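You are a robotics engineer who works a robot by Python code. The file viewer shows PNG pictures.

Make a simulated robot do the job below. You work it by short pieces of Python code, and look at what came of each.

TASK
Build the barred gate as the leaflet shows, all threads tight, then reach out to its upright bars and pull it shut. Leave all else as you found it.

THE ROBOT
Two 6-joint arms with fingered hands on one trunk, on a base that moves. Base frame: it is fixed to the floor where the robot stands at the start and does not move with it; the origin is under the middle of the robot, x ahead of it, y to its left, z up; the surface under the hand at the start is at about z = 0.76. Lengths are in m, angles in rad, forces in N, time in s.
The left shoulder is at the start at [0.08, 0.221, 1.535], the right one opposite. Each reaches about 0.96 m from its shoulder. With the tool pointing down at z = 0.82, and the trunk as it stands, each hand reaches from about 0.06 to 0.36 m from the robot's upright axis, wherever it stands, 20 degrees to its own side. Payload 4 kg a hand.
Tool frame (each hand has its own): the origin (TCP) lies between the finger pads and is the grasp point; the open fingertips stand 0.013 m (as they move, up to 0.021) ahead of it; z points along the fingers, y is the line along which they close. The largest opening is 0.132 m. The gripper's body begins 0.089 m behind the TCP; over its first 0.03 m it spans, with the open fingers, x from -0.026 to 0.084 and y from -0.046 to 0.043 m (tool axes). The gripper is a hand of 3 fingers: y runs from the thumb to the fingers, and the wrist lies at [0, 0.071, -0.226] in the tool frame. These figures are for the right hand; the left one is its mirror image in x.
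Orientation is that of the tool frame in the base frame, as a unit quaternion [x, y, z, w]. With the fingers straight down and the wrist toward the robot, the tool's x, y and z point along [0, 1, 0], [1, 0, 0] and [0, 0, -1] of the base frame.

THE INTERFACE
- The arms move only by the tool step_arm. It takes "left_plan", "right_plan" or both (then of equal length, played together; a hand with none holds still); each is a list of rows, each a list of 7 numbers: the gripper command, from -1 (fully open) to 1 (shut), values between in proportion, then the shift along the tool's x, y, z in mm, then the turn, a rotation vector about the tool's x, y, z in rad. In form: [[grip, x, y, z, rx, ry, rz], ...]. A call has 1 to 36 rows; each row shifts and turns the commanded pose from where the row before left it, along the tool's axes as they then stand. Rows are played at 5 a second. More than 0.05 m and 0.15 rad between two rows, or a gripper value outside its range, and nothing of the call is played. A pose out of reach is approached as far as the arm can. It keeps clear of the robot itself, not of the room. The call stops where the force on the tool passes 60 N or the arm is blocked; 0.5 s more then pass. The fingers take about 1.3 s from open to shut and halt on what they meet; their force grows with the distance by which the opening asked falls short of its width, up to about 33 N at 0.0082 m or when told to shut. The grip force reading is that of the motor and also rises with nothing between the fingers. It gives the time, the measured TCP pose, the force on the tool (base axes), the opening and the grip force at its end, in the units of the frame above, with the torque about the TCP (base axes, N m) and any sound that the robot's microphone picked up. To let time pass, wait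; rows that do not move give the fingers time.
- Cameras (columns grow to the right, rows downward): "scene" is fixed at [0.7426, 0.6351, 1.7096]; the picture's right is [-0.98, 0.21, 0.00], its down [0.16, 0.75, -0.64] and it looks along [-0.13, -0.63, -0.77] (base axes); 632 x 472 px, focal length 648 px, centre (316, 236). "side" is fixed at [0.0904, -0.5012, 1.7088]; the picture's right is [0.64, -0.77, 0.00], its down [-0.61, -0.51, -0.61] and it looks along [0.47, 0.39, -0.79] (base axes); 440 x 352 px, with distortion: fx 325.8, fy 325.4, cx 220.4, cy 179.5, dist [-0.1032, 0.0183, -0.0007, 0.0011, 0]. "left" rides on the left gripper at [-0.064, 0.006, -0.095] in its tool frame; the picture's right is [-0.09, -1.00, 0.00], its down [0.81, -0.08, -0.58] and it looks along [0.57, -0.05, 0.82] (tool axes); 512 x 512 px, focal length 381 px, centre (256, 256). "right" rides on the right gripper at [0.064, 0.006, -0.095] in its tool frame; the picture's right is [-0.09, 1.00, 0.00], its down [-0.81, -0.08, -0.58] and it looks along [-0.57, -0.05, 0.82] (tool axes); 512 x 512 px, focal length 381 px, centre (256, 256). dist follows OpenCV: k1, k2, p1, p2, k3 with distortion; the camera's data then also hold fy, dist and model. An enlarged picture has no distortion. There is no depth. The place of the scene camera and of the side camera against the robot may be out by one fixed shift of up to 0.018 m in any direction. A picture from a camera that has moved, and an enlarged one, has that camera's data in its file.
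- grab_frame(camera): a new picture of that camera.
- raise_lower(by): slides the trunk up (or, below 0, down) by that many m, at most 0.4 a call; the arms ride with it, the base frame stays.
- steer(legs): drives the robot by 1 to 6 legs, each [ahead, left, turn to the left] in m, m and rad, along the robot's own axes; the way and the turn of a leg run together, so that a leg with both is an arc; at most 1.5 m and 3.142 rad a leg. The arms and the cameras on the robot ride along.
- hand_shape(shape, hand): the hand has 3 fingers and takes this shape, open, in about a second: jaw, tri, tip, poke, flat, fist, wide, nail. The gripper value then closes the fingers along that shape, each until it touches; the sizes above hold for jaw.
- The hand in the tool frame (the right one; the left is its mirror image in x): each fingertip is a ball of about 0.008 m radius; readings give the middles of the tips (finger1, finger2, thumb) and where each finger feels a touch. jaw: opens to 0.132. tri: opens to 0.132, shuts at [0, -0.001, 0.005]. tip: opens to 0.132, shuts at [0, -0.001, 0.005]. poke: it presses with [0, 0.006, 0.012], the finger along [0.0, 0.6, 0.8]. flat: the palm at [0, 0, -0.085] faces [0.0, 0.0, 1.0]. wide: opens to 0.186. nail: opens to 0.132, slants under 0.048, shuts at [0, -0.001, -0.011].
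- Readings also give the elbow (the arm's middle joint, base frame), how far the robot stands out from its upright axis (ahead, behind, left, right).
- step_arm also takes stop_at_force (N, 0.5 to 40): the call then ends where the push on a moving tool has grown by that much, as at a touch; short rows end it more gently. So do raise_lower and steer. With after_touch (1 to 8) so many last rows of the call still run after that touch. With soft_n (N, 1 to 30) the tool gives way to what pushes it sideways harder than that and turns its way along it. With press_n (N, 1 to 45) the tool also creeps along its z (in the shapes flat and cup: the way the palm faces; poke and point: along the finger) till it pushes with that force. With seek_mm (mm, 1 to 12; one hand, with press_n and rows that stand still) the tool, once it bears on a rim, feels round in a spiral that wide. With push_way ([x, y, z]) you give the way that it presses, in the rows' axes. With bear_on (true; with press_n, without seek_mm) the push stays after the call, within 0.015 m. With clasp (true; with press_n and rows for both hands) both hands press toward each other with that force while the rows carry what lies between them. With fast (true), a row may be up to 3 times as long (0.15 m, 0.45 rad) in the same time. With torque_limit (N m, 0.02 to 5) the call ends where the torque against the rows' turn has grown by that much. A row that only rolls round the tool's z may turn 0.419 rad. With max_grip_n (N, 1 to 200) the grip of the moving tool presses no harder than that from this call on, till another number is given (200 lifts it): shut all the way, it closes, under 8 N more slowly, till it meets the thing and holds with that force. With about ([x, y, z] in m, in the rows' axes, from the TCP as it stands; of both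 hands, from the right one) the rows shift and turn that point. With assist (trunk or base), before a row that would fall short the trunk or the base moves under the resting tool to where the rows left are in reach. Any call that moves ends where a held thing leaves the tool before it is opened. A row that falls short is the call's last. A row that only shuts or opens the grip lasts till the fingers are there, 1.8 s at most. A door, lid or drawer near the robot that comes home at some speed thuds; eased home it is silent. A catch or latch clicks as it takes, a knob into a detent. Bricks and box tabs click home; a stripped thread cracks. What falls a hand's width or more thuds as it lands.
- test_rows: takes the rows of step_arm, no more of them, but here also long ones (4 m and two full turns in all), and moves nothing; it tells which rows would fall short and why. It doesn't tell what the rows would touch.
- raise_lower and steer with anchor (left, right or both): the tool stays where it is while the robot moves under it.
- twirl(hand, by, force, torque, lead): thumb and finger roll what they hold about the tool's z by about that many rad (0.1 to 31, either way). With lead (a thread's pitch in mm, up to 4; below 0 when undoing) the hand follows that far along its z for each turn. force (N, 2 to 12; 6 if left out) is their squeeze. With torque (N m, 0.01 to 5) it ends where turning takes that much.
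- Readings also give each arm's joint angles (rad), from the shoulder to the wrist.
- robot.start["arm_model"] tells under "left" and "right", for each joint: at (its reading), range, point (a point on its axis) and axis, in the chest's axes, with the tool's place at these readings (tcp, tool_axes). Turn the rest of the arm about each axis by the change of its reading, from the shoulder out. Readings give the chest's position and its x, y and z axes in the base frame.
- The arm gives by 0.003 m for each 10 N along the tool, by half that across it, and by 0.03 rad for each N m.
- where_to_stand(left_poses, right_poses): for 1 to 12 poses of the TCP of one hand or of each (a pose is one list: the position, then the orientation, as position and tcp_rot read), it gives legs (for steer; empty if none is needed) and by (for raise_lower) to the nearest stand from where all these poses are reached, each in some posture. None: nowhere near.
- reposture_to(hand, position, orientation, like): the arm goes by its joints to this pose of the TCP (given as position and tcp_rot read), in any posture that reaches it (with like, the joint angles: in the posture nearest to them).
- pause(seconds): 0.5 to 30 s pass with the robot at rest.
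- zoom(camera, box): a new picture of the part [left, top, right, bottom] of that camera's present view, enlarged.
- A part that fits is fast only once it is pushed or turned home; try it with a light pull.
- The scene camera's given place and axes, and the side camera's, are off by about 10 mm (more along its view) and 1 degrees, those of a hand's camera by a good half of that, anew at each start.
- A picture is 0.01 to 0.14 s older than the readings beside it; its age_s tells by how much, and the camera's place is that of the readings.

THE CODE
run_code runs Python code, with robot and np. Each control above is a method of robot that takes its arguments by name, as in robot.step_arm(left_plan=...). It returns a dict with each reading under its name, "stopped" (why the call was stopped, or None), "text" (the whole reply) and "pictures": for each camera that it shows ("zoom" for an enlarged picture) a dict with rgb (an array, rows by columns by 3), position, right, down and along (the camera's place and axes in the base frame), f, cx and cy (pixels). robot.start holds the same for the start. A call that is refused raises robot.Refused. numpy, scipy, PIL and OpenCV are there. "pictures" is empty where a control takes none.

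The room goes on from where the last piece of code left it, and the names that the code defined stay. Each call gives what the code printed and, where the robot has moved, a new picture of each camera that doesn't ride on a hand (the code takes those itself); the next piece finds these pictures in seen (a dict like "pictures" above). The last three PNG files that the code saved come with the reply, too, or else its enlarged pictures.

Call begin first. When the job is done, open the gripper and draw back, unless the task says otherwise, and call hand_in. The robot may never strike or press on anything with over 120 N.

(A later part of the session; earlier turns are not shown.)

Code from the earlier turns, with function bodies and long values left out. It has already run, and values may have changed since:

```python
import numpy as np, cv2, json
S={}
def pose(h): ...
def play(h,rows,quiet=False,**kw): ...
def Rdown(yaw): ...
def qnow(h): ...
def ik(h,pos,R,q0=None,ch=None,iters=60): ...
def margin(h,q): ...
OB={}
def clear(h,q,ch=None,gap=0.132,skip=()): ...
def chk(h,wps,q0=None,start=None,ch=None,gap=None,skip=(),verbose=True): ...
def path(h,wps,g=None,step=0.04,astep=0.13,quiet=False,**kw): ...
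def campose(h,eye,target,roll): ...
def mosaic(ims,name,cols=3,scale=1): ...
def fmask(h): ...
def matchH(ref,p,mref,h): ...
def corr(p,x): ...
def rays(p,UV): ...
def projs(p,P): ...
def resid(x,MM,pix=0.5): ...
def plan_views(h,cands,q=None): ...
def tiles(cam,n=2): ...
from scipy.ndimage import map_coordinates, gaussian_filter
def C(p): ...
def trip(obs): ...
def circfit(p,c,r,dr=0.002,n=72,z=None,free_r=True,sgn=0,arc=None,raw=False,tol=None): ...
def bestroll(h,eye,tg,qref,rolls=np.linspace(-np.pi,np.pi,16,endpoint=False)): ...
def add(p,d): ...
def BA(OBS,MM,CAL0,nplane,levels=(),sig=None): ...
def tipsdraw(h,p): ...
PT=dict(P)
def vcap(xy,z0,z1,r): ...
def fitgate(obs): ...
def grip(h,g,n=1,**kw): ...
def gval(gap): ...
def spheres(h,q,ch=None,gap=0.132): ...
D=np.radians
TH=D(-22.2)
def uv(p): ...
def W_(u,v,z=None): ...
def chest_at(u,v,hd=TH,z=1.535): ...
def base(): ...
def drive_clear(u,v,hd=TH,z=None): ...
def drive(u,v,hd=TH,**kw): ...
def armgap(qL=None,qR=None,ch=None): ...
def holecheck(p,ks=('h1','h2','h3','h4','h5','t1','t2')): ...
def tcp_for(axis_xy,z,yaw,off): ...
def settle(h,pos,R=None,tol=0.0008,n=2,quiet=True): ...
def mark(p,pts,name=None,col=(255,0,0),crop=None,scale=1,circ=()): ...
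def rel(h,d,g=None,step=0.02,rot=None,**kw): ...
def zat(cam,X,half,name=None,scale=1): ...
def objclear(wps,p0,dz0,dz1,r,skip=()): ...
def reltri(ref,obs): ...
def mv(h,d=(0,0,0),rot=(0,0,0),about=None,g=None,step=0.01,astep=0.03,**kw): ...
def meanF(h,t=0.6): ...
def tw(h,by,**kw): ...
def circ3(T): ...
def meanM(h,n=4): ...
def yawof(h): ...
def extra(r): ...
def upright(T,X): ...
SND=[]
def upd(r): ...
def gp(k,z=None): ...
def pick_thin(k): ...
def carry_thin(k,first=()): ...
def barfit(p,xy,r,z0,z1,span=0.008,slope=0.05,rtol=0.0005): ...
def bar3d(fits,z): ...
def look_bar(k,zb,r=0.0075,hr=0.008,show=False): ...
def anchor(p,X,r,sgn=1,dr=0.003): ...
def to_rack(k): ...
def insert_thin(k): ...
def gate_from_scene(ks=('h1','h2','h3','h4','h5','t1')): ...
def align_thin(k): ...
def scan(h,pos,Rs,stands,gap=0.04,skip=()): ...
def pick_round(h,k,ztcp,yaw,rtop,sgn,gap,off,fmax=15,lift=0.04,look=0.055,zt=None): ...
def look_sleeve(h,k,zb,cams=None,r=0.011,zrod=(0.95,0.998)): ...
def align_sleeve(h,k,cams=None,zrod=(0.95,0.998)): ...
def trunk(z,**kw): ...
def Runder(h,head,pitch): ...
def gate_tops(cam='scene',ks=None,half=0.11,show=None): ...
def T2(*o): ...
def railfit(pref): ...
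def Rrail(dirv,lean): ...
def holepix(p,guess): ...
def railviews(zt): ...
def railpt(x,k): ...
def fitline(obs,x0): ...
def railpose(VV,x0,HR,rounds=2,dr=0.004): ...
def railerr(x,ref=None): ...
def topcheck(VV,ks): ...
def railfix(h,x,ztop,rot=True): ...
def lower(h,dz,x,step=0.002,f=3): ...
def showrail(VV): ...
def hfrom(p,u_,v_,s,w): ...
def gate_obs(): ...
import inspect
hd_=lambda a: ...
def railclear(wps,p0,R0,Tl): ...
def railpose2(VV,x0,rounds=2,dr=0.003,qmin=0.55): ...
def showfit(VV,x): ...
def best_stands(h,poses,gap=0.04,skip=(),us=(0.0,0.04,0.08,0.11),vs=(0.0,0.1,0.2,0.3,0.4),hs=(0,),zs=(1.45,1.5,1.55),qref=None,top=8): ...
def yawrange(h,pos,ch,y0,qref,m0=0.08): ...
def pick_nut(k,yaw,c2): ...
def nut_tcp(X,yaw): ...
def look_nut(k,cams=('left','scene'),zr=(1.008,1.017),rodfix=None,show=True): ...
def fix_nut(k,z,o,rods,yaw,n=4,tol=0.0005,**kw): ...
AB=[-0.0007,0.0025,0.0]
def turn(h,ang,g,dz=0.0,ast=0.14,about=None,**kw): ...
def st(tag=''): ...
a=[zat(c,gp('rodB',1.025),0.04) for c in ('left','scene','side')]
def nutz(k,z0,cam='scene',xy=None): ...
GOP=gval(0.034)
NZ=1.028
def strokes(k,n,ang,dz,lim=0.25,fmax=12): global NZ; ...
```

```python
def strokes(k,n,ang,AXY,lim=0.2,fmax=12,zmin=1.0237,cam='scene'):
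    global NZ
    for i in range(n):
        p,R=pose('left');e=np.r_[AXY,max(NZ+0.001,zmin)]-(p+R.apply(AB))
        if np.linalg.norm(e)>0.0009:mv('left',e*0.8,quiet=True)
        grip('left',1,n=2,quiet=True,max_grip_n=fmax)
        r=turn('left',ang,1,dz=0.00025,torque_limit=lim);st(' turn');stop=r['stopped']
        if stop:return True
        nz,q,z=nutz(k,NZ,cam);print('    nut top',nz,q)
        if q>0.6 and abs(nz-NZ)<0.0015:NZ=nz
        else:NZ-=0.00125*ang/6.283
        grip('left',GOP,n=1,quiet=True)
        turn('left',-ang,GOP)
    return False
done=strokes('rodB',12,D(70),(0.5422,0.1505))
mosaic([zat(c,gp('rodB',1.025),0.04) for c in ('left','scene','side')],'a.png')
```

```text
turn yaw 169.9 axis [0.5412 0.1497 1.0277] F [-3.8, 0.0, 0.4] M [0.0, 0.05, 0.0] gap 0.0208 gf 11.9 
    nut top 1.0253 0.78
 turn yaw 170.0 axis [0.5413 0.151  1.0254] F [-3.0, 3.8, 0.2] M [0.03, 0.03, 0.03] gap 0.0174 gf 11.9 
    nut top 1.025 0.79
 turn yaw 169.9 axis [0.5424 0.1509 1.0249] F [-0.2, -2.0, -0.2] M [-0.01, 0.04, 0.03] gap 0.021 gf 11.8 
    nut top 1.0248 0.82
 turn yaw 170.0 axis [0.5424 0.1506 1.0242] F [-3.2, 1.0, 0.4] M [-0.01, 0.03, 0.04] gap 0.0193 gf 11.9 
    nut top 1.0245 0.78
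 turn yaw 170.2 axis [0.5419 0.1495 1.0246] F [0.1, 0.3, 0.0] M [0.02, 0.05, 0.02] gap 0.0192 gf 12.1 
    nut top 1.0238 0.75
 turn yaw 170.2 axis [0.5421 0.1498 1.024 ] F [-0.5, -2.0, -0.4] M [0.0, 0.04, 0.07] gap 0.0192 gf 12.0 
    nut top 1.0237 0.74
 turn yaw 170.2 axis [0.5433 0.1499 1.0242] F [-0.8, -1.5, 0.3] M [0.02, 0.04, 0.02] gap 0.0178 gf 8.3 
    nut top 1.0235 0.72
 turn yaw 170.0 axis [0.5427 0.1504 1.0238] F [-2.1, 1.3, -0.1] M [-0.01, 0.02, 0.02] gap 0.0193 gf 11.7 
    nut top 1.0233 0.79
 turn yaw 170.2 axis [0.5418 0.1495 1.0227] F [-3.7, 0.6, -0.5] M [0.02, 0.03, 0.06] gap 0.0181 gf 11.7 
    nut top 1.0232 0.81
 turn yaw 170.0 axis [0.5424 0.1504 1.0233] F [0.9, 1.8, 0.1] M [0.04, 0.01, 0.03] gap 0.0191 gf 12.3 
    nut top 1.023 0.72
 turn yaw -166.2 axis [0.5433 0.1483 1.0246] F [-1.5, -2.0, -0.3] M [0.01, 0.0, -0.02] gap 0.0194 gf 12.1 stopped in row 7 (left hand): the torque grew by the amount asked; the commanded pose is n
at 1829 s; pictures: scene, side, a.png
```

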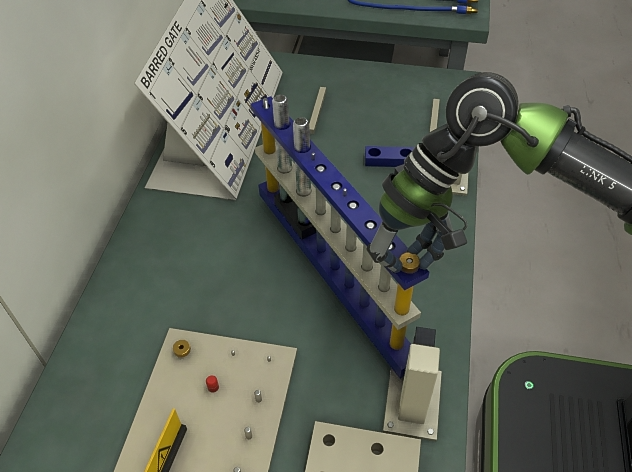

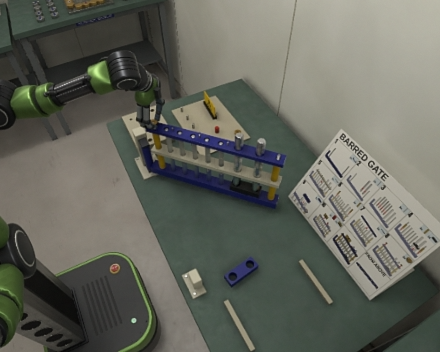

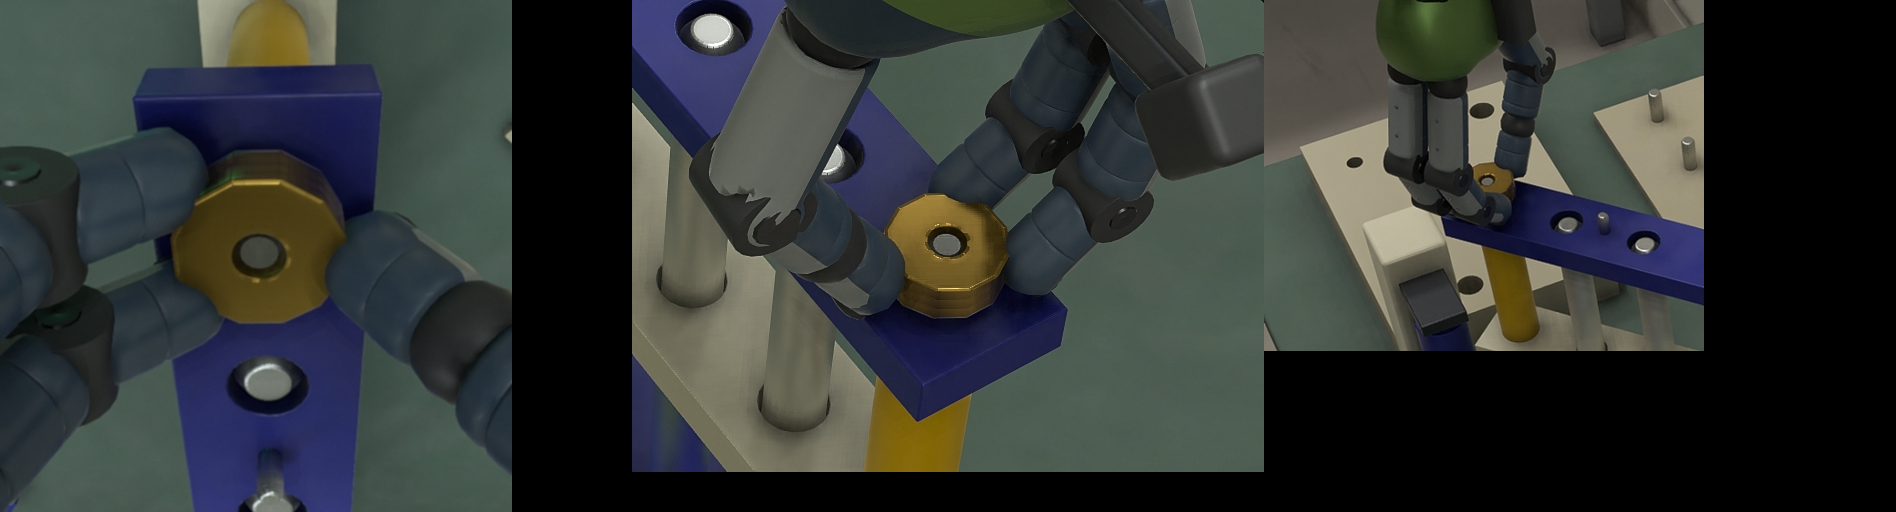

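```python
grip('left',GOP,n=1,quiet=True);turn('left',-D(36),GOP)
p,R=pose('left');e=np.r_[0.5425,0.1508,1.0235]-(p+R.apply(AB));mv('left',e*0.8,quiet=True)
grip('left',1,n=3,quiet=True,max_grip_n=200);st('shut');print(S['left_touch'])
def tighten(lim=0.55,n=24,da=0.025):
    log=[]
    for i in range(n):
        r=play('left',[[1,0,0,0,0,0,da]],quiet=True,about=AB);M,F=meanM('left',2);log.append(M[2])
        print('  yaw %.1f Mz %.3f'%(yawof('left'),M[2]),'F',np.round(F,1),'gap',S['left_finger_gap'],'gf',S['left_grasp_force'])
        if M[2]>lim or (len(log)>4 and max(log)>0.3 and M[2]<max(log)-0.08) or np.linalg.norm(F)>20:break
    return log
a=zat('left',gp('rodB',1.025),0.04)
log=tighten(0.5,16)
mosaic([a,zat('left',gp('rodB',1.025),0.04),zat('scene',gp('rodB',1.025),0.04)],'a.png')
```

```text
shut yaw -130.0 axis [0.5418 0.1503 1.0224] F [1.0, 0.6, 1.3] M [-0.04, -0.01, 0.04] gap 0.0208 gf 22.8 
[[-0.0083, 0.0133, 0.0044], [0.0071, 0.0123, 0.0038], [0.0019, -0.0119, 0.0033]]
  yaw -131.6 Mz 0.015 F [0.5 0.5 0.2] gap 0.02 gf 23.1
  yaw -133.1 Mz 0.035 F [0.2 0.4 0.3] gap 0.02 gf 23.4
  yaw -134.0 Mz 0.025 F [ 0.4  2.7 -0. ] gap 0.0196 gf 33.3
  yaw -135.5 Mz -0.005 F [0.3 0.1 0.1] gap 0.0199 gf 23.0
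  yaw -137.0 Mz 0.030 F [ 0.2 -0.  -0. ] gap 0.0199 gf 23.2
  yaw -138.4 Mz 0.030 F [-0.2  0.1  0.2] gap 0.0199 gf 23.1
  yaw -139.9 Mz 0.025 F [ 0.6 -0.3 -0.2] gap 0.0199 gf 23.4
  yaw -141.3 Mz 0.035 F [ 0.2 -0.2 -0.1] gap 0.0199 gf 22.7
  yaw -142.8 Mz 0.040 F [ 0.2 -0.  -0.2] gap 0.0199 gf 23.8
  yaw -144.3 Mz 0.040 F [-2.6  0.8  0.2] gap 0.0192 gf 33.0
  yaw -145.7 Mz 0.035 F [-1.6  2.9 -0.5] gap 0.0193 gf 33.2
  yaw -147.1 Mz 0.000 F [-1.2  2.9 -0.7] gap 0.0193 gf 32.4
  yaw -148.6 Mz 0.020 F [-3.   3.1 -0.1] gap 0.0193 gf 33.2
  yaw -150.0 Mz 0.005 F [-1.6  2.7 -0.3] gap 0.0193 gf 33.1
  yaw -151.4 Mz 0.040 F [-0.9  0.7 -0.4] gap 0.0196 gf 28.1
  yaw -152.9 Mz 0.015 F [-2.5  0.3  0. ] gap 0.0195 gf 33.7
at 1859 s; pictures: scene, side, a.png
```

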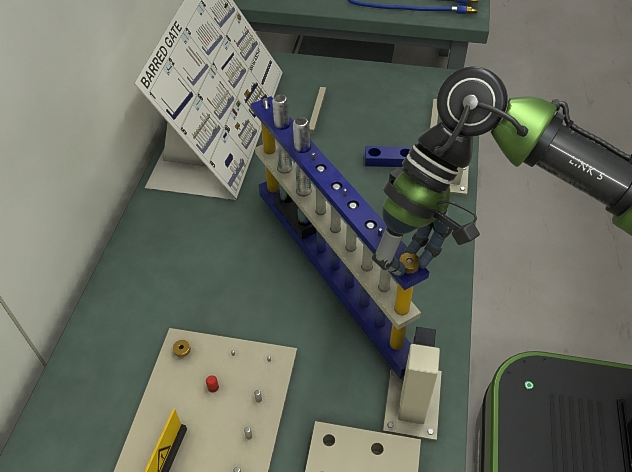

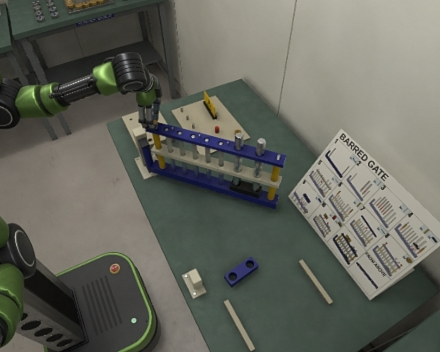

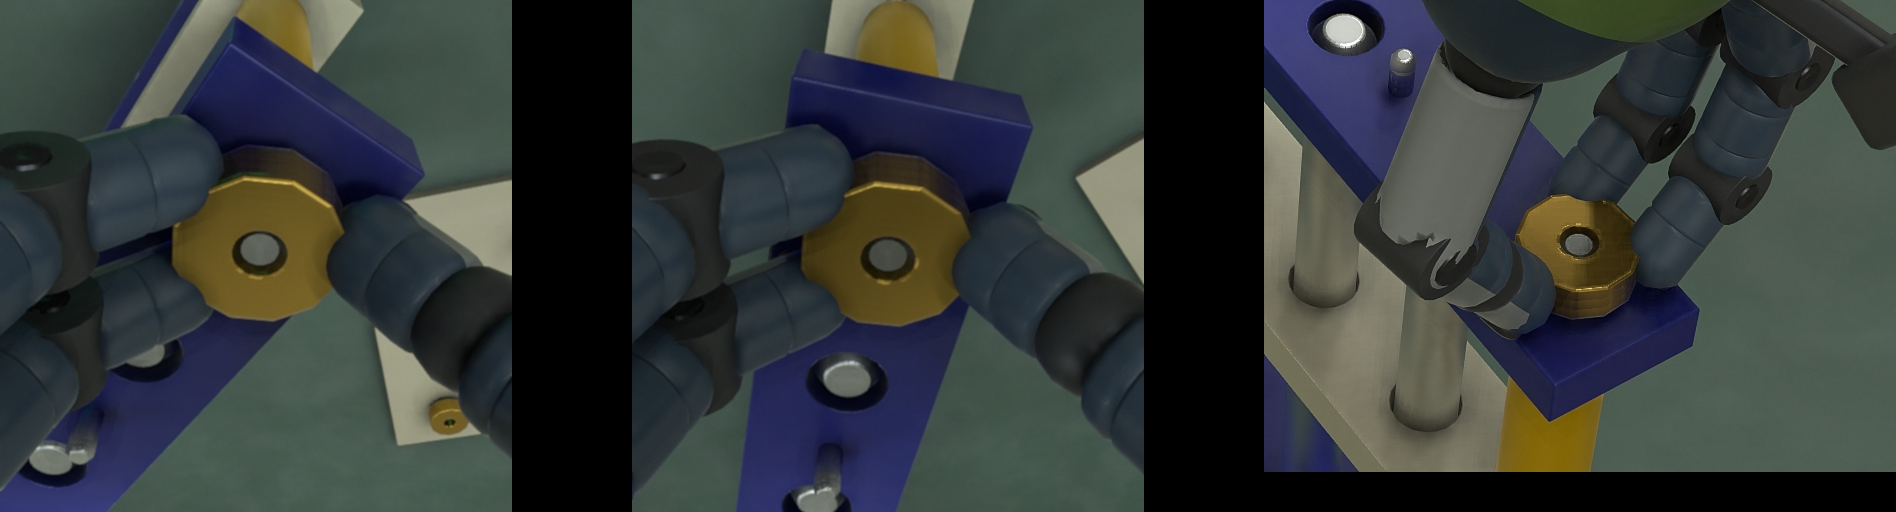

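```python
grip('left',GOP,n=2,quiet=True,max_grip_n=15);turn('left',-D(32),GOP)
done=strokes('rodB',10,D(70),(0.5422,0.1505),lim=0.25,fmax=15)
print(meanM('left',3))
mosaic([zat(c,gp('rodB',1.025),0.04) for c in ('left','scene','side')],'a.png')
```

```text
turn yaw -155.9 axis [0.5429 0.149  1.0235] F [1.4, -2.1, 0.5] M [-0.02, 0.01, 0.21] gap 0.0191 gf 15.0 stopped in row 6 (left hand): the torque grew by the amount asked; the commanded pose is n
(array([-0.0167, -0.0033,  0.1933]), array([ 0.55  , -2.6167,  0.13  ]))
at 1868 s; pictures: scene, side, a.png
```

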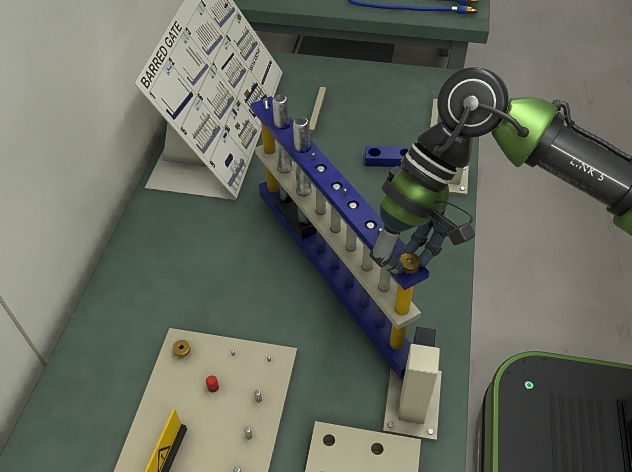

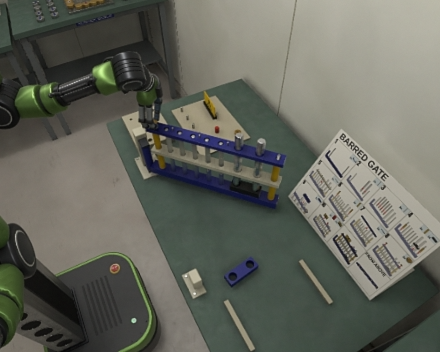

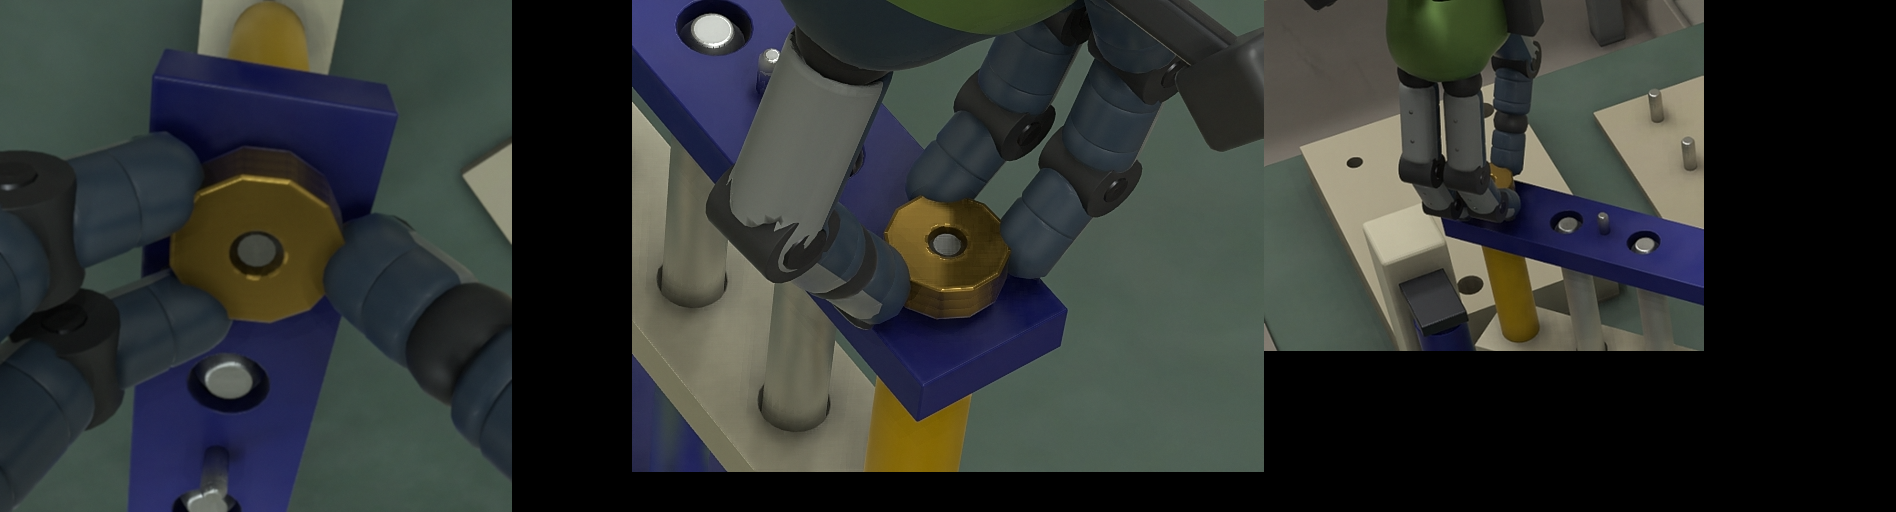

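```python
grip('left',gval(0.038),n=3,quiet=True);upd(robot.pause(seconds=0.5))
turn('left',-D(20),gval(0.038))
p,R=pose('left');e=np.r_[0.5425,0.1508,1.0232]-(p+R.apply(AB));mv('left',e*0.8,quiet=True)
grip('left',1,n=3,quiet=True,max_grip_n=200);st('shut');print(S['left_touch'])
a=zat('left',gp('rodB',1.025),0.04)
log=tighten(0.52,20)
mosaic([a,zat('left',gp('rodB',1.025),0.04),zat('scene',gp('rodB',1.025),0.04)],'a.png')
```

```text
shut yaw -136.4 axis [0.543  0.1501 1.0237] F [1.3, -0.1, -1.2] M [-0.04, 0.07, -0.01] gap 0.0205 gf 32.6 
[[-0.0096, 0.0137, 0.0051], [0.0087, 0.011, 0.0041], [-0.0007, -0.0102, 0.0029]]
  yaw -137.4 Mz 0.005 F [ 0.1  0.2 -1. ] gap 0.0206 gf 23.2
  yaw -138.9 Mz 0.040 F [ 0.3 -0.5 -0.9] gap 0.0203 gf 32.7
  yaw -140.2 Mz 0.110 F [ 2.6 -0.7  0.1] gap 0.0203 gf 33.3
  yaw -141.4 Mz 0.150 F [ 1.  -0.7  0. ] gap 0.0203 gf 32.9
  yaw -143.0 Mz 0.145 F [ 3.1 -1.1  0.1] gap 0.0203 gf 32.7
  yaw -144.3 Mz 0.155 F [ 1.3 -1.  -0.1] gap 0.02 gf 32.9
  yaw -145.9 Mz 0.180 F [ 0.6 -1.  -0. ] gap 0.0199 gf 33.5
  yaw -147.1 Mz 0.210 F [ 0.3 -1.  -0.3] gap 0.0199 gf 33.9
  yaw -148.8 Mz 0.200 F [-0.5 -0.4 -0.6] gap 0.02 gf 32.4
  yaw -149.7 Mz 0.240 F [ 2.7 -0.8  0. ] gap 0.02 gf 32.7
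  yaw -151.4 Mz 0.250 F [ 1.  -0.9  0.1] gap 0.0199 gf 33.3
  yaw -153.1 Mz 0.250 F [ 0.  -0.2 -0.2] gap 0.02 gf 32.7
  yaw -154.0 Mz 0.310 F [ 0.  -0.4  0.2] gap 0.02 gf 32.8
  yaw -155.7 Mz 0.315 F [ 0.4 -0.9  0.1] gap 0.02 gf 33.4
  yaw -156.9 Mz 0.405 F [ 2.3 -1.1 -0.1] gap 0.0199 gf 33.3
  yaw -158.4 Mz 0.415 F [ 0.8 -3.1 -0.2] gap 0.0202 gf 32.6
  yaw -159.8 Mz 0.340 F [ 2.5 -3.2 -0.2] gap 0.0202 gf 33.4
  yaw -161.6 Mz 0.165 F [ 3.5 -3.   0. ] gap 0.0198 gf 33.0
at 1902 s; pictures: scene, side, a.png
```

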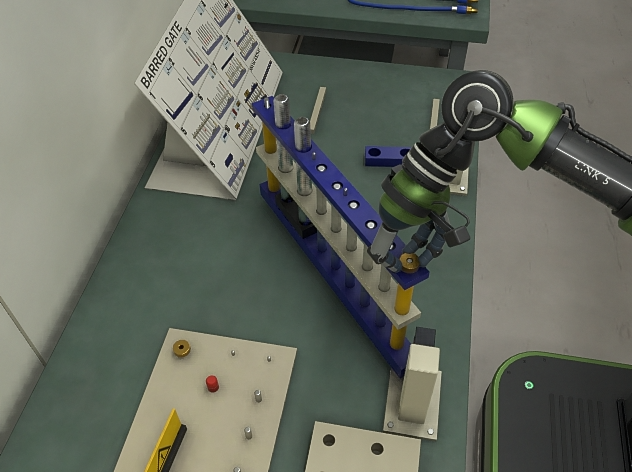

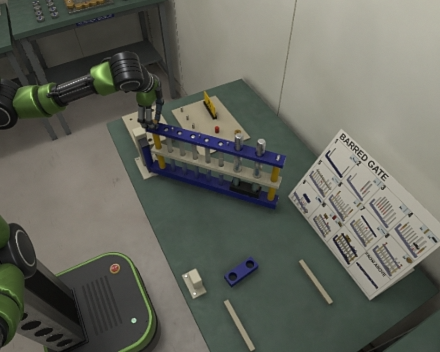

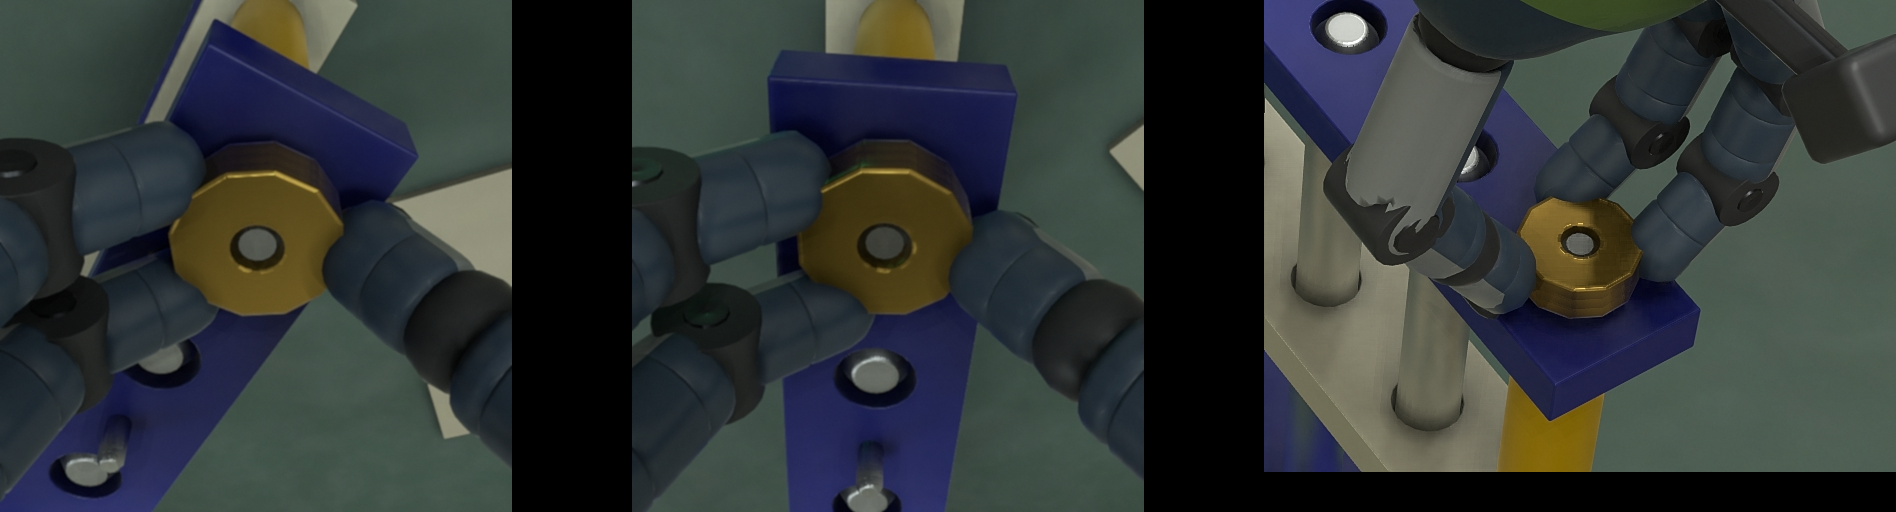

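```python
def nutang(p,X,r0=0.0137):
    """heading (deg, mod 30) of the corners of the nut's top face"""
    cand=[circfit(p,X,0.00436,dr=0.003,sgn=sg) for sg in(1,0)];cand=[c for c in cand if abs(c[1]-0.00436)<0.0005] or cand
    c=max(cand,key=lambda c:c[2])[0];pc=C(p);img=np.sqrt(gaussian_filter(p['rgb'].astype(float),(0.8,0.8,0))+4)
    th=np.linspace(0,2*np.pi,360,endpoint=False);rr=np.arange(0.011,0.016,0.00004)
    P=c[None,None]+np.stack([np.cos(th)[:,None]*rr,np.sin(th)[:,None]*rr,np.zeros((360,len(rr)))],-1)
    UV=projs(pc,P.reshape(-1,3))-0.5
    Vv=np.stack([map_coordinates(img[...,k],[UV[:,1],UV[:,0]],order=1,mode='nearest') for k in range(3)],-1).reshape(360,len(rr),3)
    Gm=np.linalg.norm(np.gradient(gaussian_filter(Vv,(0.5,1.0,0)),axis=1),axis=2);Gm/=Gm.max(1,keepdims=True)+1e-9
    best=(-1,)
    for ph in np.arange(0,30,0.5):
        sh=1/np.cos((th-D(ph))%D(30)-D(15))
        for ap in np.arange(0.0125,0.0142,0.00005):
            for dx,dy in((0,0),(1,0),(-1,0),(0,1),(0,-1)):
                j=(ap*sh+0.00015*(dx*np.cos(th)+dy*np.sin(th))-rr[0])/0.00004;sc=Gm[np.arange(360),np.clip(np.round(j).astype(int),0,len(rr)-1)].mean()
                if sc>best[0]:best=(sc,ph,ap)
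    return float(best[1]),round(best[2]*2000,1),round(float(best[0]),2)
XN=gp('rodB',1.023)
print('before',nutang(a,XN),'now',nutang(zat('left',XN,0.04),XN))
grip('left',gval(0.038),n=3,quiet=True);upd(robot.pause(seconds=0.5))
print('open',nutang(zat('left',XN,0.03),XN),nutang(zat('scene',XN,0.03),XN),nutz('rodB',1.023)[:2]);gate_tops();print(SND[-3:])
mosaic([zat(c,gp('rodB',1.02),0.03) for c in ('left','scene','side')],'a.png')
```

```text
before (7.5, np.float64(27.4), 0.72) now (6.5, np.float64(27.5), 0.61)
open (7.0, np.float64(27.4), 0.87) (6.5, np.float64(27.1), 0.69) (1.0231, np.float64(0.79))
gate [0.5434 0.1513] -70.61445320410552 n 5 res [ 0.1  0.  -0.2  0.  -0.1  0.1  0.  -0.   0.1 -0.2]
[(996.4, ['heard: snap']), (1039.3, ['heard: snap']), (1081.0, ['heard: snap'])]
at 1906 s; pictures: scene, side, a.png
```

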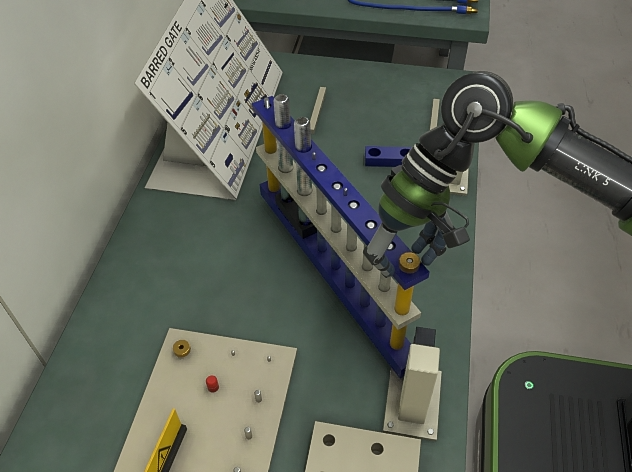

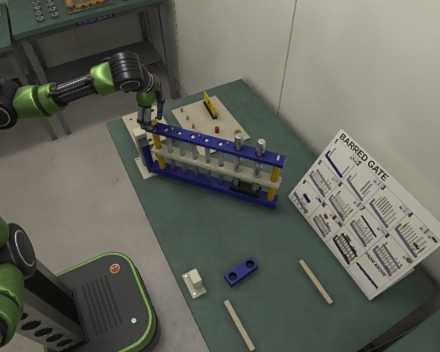

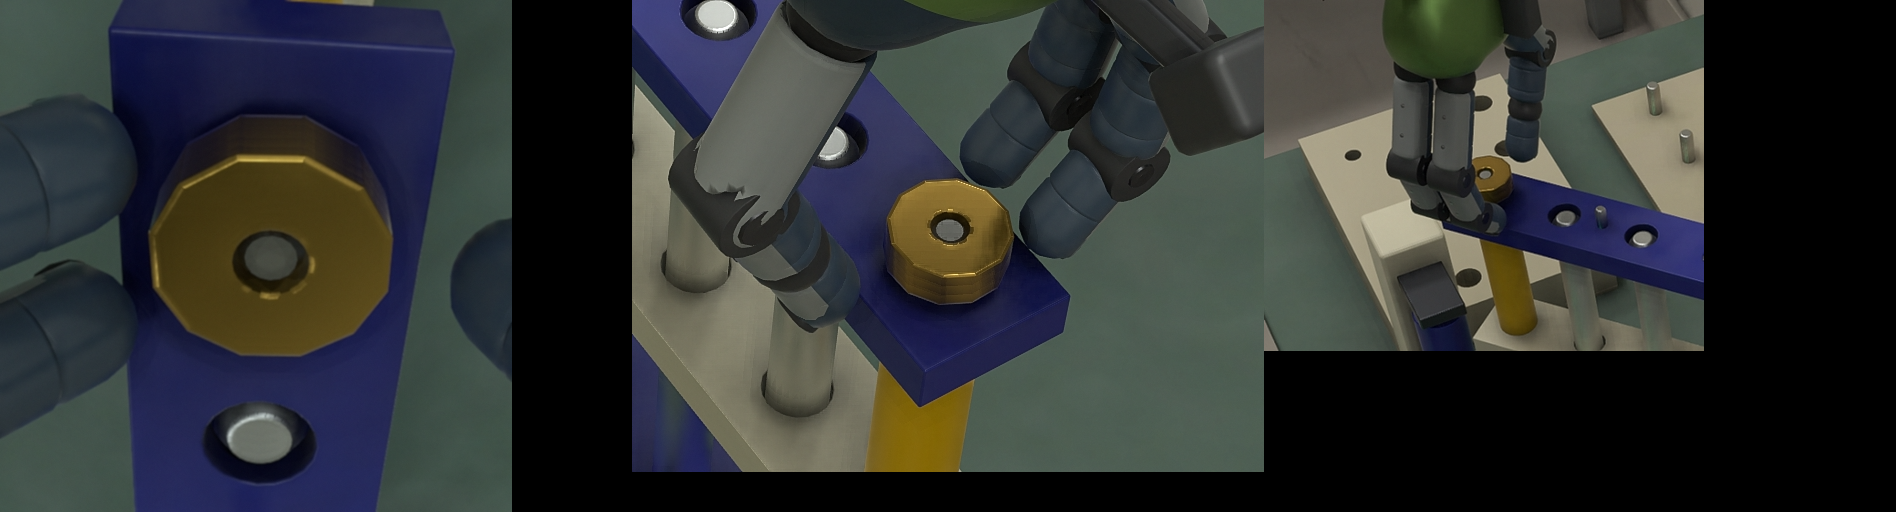

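```python
turn('left',-D(22),gval(0.038))
p,R=pose('left');e=np.r_[0.5428,0.1508,1.0232]-(p+R.apply(AB));mv('left',e*0.8,quiet=True)
grip('left',1,n=3,quiet=True,max_grip_n=200);st('shut');print(S['left_touch'])
r=turn('left',0.42,1,ast=0.04,torque_limit=0.52);st('turn');print(meanM('left',2))
grip('left',gval(0.038),n=3,quiet=True);upd(robot.pause(seconds=0.5))
print('open',nutang(zat('left',XN,0.03),XN),nutang(zat('scene',XN,0.03),XN),nutz('rodB',1.023)[:2]);gate_tops();
mosaic([zat(c,gp('rodB',1.02),0.03) for c in ('left','scene','side')],'a.png')
```

```text
shut yaw -140.1 axis [0.5435 0.1507 1.0223] F [0.5, -1.3, -0.1] M [-0.05, 0.09, -0.07] gap 0.02 gf 32.7 
[[-0.009, 0.0151, 0.0047], [0.0092, 0.0117, 0.0049], [-0.0002, -0.0103, 0.0031]]
turn yaw -163.3 axis [0.5442 0.1499 1.0216] F [2.4, -5.5, -0.1] M [-0.01, 0.06, 0.3] gap 0.0202 gf 32.9 
(array([0.005, 0.065, 0.29 ]), array([ 3.32, -6.49,  0.07]))
open (7.0, np.float64(27.7), 0.87) (6.5, np.float64(27.1), 0.72) (1.0232, np.float64(0.79))
gate [0.543  0.1512] -70.55542461835937 n 4 res [-0.1  0.1 -0.   0.1  0.  -0.1  0.1 -0.1]
at 1917 s; pictures: scene, side, a.png
```

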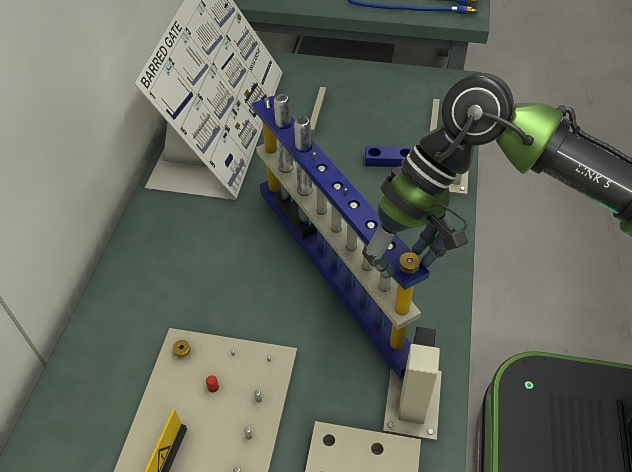

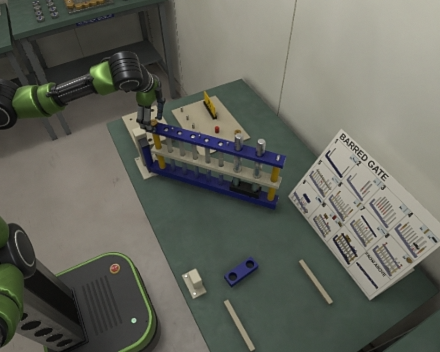

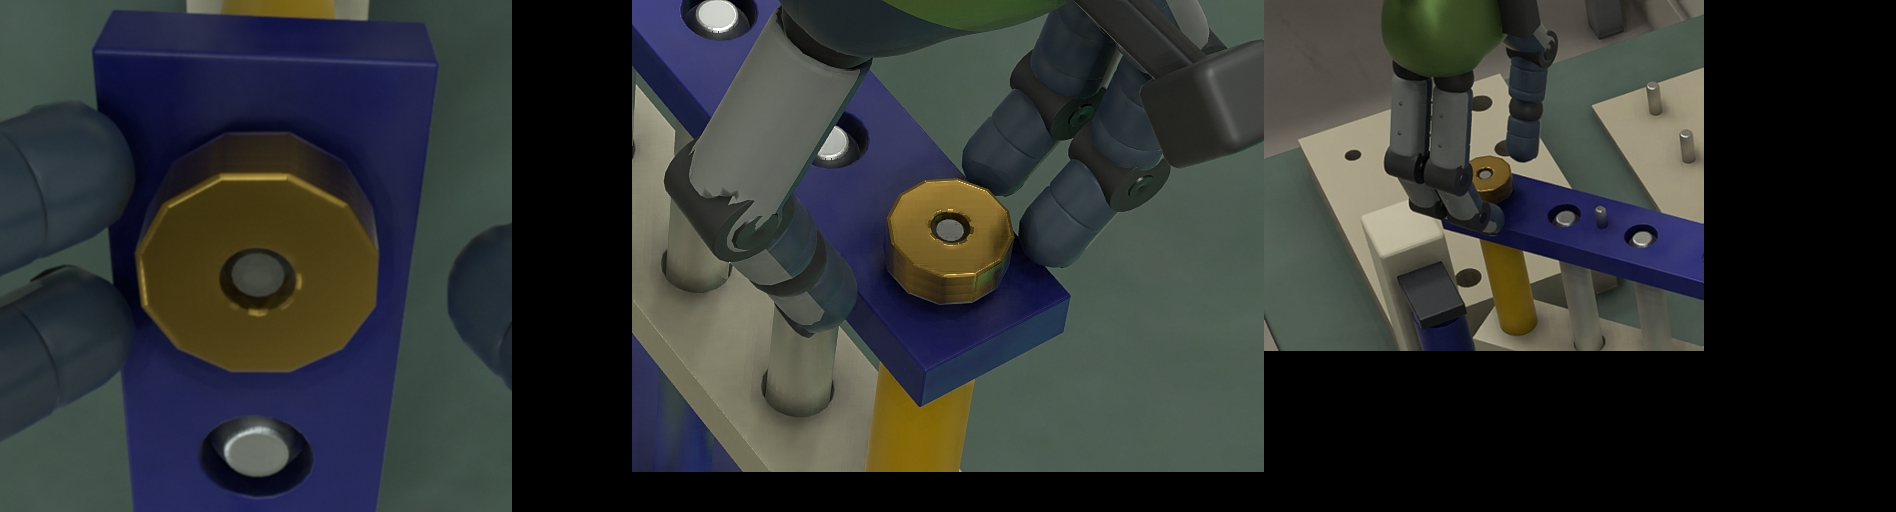

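```python
r=mv('left',[0,0,0.06],step=0.012,stop_at_force=5)
GO,GD=gate_tops();gate_obs();OB['nutB']=vcap(gp('rodB'),1.01,1.015,0.015)
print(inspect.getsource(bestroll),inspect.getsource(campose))
tg=gp('rodB',1.012)
for h in('left','right'):
  for az in(-160,-130,170,140,100,60,20):
    eye=tg+np.r_[0.2*hd_(az),0.012];best=None
    for roll in np.arange(-np.pi,np.pi,np.pi/8):
        p_,R_=campose(h,eye,tg,roll);q,e=ik(h,p_,R_,qnow(h) if h=='left' else np.array([0,0,2.0,0.5,-1,1.5]))
        if e<1e-3 and q[4]<-0.3 and q[1]>-0.38:
            c=clear(h,q,None,0.04);sc=min(margin(h,q),c[0]*8)
            if best is None or sc>best[0]:best=(round(sc,2),round(roll,2),np.round(q,2),c)
    print(h,az,best)
```

```text
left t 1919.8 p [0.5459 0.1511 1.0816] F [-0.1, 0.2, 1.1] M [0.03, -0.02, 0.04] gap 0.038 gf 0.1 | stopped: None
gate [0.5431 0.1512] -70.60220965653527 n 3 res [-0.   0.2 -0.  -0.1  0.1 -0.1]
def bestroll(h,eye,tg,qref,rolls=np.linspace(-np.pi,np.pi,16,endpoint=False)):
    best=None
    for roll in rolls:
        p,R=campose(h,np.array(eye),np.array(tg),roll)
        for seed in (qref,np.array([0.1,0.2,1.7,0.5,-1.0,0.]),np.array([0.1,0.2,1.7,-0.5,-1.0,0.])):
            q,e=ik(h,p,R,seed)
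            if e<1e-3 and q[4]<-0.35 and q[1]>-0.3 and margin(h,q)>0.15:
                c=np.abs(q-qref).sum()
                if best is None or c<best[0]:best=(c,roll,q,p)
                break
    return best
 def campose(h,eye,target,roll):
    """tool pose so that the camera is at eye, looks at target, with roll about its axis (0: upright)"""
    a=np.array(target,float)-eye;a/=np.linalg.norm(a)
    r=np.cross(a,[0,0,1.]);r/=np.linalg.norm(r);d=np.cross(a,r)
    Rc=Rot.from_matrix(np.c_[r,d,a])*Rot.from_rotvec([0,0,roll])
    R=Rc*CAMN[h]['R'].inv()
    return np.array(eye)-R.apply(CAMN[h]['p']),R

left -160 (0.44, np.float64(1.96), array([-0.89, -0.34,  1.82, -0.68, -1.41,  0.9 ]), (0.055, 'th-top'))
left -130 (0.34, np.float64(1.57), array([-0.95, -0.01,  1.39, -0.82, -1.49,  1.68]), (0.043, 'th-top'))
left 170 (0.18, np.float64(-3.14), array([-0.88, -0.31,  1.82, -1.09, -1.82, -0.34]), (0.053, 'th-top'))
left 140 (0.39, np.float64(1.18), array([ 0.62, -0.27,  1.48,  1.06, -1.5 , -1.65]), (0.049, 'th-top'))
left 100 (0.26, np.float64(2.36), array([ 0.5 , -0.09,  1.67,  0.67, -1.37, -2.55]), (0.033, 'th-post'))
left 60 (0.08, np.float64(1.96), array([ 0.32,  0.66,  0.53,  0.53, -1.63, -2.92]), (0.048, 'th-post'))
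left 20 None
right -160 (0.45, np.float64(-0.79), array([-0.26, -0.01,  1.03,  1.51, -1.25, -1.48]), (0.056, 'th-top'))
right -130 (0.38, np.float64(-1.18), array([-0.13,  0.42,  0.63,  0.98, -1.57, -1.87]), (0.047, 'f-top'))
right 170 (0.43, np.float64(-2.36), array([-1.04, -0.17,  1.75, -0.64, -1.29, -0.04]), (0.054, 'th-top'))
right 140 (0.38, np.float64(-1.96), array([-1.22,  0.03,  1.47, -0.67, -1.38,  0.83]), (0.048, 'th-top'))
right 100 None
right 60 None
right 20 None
at 1920 s; pictures: scene, side, 1979_zoom.png
```

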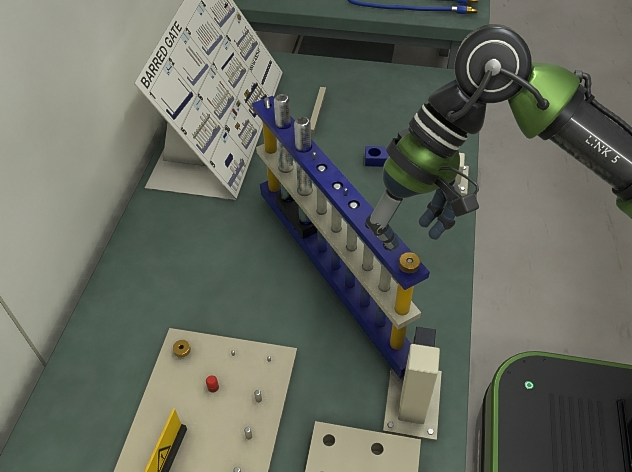

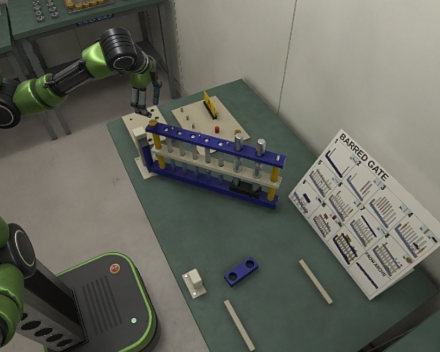

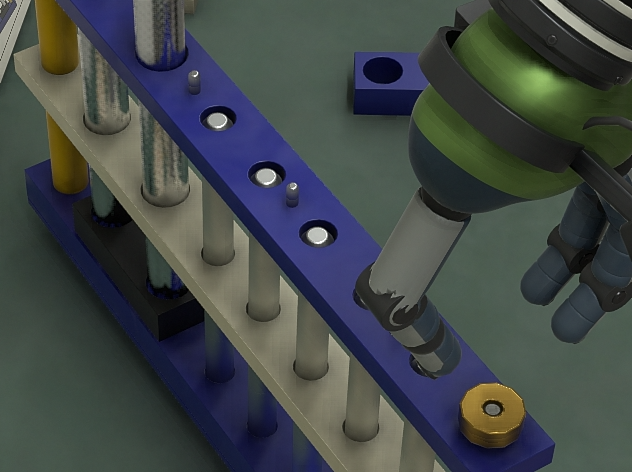

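```python
YN=D(-170)
wps=[(np.r_[0.60,0.12,1.13],Rdown(D(-165))),(np.r_[0.68,0.05,1.13],Rdown(YN))]
o=chk('left',wps);r=path('left',wps,step=0.03,g=gval(0.042))
print(drive_clear(0.145,0.3,TH,1.575))
drive(0.145,0.3)
print(drive_clear(0.145,0.3,TH,1.465))
trunk(1.465)
tp=tcp_for(PT['nut1'],0.785,YN,0.003)
o=chk('left',[(tp+[0,0,0.15],Rdown(YN)),(tp+[0,0,0.055],Rdown(YN)),(tp,Rdown(YN))],skip=('table',))
```

```text
err 0.0000 margin 0.39 jump 0.06 minq5 1.58 clear (0.055, 'f-rodB') q [-0.29  0.23  1.85 -0.54 -1.62 -2.36]
  err 0.0000 margin 0.41 jump 0.07 minq5 1.47 clear (0.103, 'f-rodB') q [-0.3   0.49  1.47 -0.51 -1.47 -2.36]
left t 1921.8 p [0.6771 0.05   1.1315] F [0.5, -0.2, 0.0] M [0.02, 0.02, -0.01] gap 0.0417 gf 0.0 | stopped: None
   err mm [-2.9  0.   1.5] ang 0.009
(0.122, 'f-top', 'left')
base [ 0.2371  0.2208 -0.393 ] [0.1361 0.294 ] stopped None
(0.091, 'elbow-nutB', 'left')
chest [0.2407, 0.2207, 1.4651] None
  err 0.0000 margin 0.57 jump 0.05 minq5 1.27 clear (0.069, 'elbow-nutB') q [-0.29  0.44  1.29 -0.53 -1.27 -2.25]
  err 0.0000 margin 0.78 jump 0.08 minq5 1.02 clear (0.051, 'elbow-nutB') q [-0.29  0.47  0.96 -0.6  -1.02 -2.08]
  err 0.0001 margin 0.60 jump 0.13 minq5 0.83 clear (0.05, 'elbow-nutB') q [-0.29  0.56  0.64 -0.71 -0.83 -1.9 ]
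at 1926 s; pictures: scene, side
```

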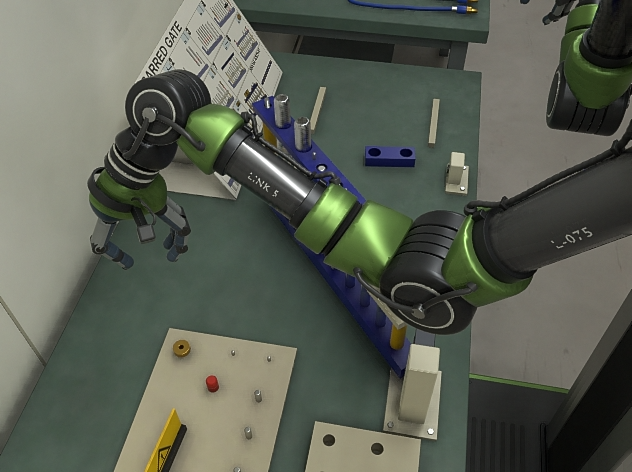

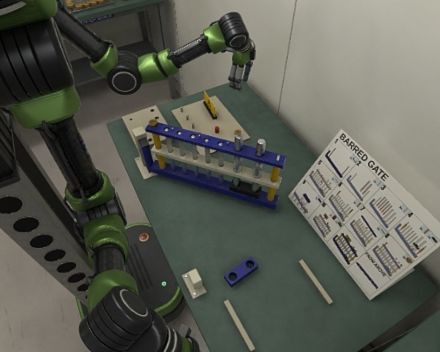

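```python
path('left',[(tp+[0,0,0.15],Rdown(YN)),(tp+[0,0,0.055],Rdown(YN))],step=0.02,quiet=True);settle('left',tp+[0,0,0.055],Rdown(YN));upd(robot.pause(seconds=0.5))
z=zat('left',PT['nut1'],0.025)
c2,rr2,q2=circfit(z,PT['nut1'],0.00436,dr=0.003,sgn=1);print((c2-PT['nut1'])*1000,rr2*2000,q2)
assert q2>0.7 and abs(rr2-0.00436)<0.0004
tp=pick_nut('nut1',YN,c2)
p,R=pose('left');print([np.round(p+R.apply(t),4) for t in S['left_fingertips']])
z2=zat('scene',PT['nut1'],0.04)
grip('left',1,n=4,max_grip_n=12);print(S['left_touch'],circ3(S['left_touch']) if len(S['left_touch'])==3 else '')
r=rel('left',[0,0,0.04],step=0.005,stop_at_force=8);print(meanF('left'),S['left_touch'])
p,R=pose('left');X=p+R.apply([0,0.003,0.0005])
z3=zat('left',X,0.025);c2,rr2,q2=circfit(z3,X,0.00436,dr=0.003,sgn=1);print(R.inv().apply(c2-p)*1000,rr2*2000,q2)
mosaic([z,z2,mark(z3,[c2],circ=[(c2,rr2)]),zat('side',X,0.03),zat('scene',X,0.03)],'a.png')
```

```text
settled err [ 0.5  2.1 -0.6] [-0.0072  0.0008 -0.0032]
[-0.5119  1.5902  0.    ] 8.711491377256694 1.0
settled err [-0.9  1.6  1.7] [-0.0033  0.0054 -0.0032]
left t 1935.4 p [0.8823 0.0702 0.7821] F [-0.3, -0.5, -0.1] M [0.01, 0.01, 0.02] gap 0.0418 gf 0.1 | stopped: stopped in row 6 (left hand): the force on the tool changed by as much as was asked; the commanded pose now lies on the row's line, as far along as the tool got
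   err mm [-0.2842 -1.662  -2.4   ] ang 0.0055
[array([0.8514, 0.0775, 0.7772]), array([0.8565, 0.0532, 0.7772]), array([0.9119, 0.0752, 0.7783])]
left t 1937.4 p [0.8841 0.0704 0.7825] F [0.1, 0.1, -0.1] M [0.0, 0.0, 0.01] gap 0.0212 gf 12.1 | stopped: None
[[-0.009, 0.0127, 0.0052], [0.0094, 0.0132, 0.005], [-0.0002, -0.011, 0.0028]] (array([0.0005, 0.0027]), np.float64(0.013752045615113288))
left t 1939.5 p [0.8837 0.0704 0.8243] F [0.1, 0.6, -1.4] M [0.02, 0.02, -0.02] gap 0.0212 gf 12.1 | stopped: None
[-0.05  0.22 -0.38] [[-0.0083, 0.0136, 0.0038], [0.0091, 0.0129, 0.0056], [-0.0004, -0.0117, 0.0039]]
[1.8459 0.4201 0.5077] 8.888925743334138 1.0
at 1940 s; pictures: scene, side, a.png
```

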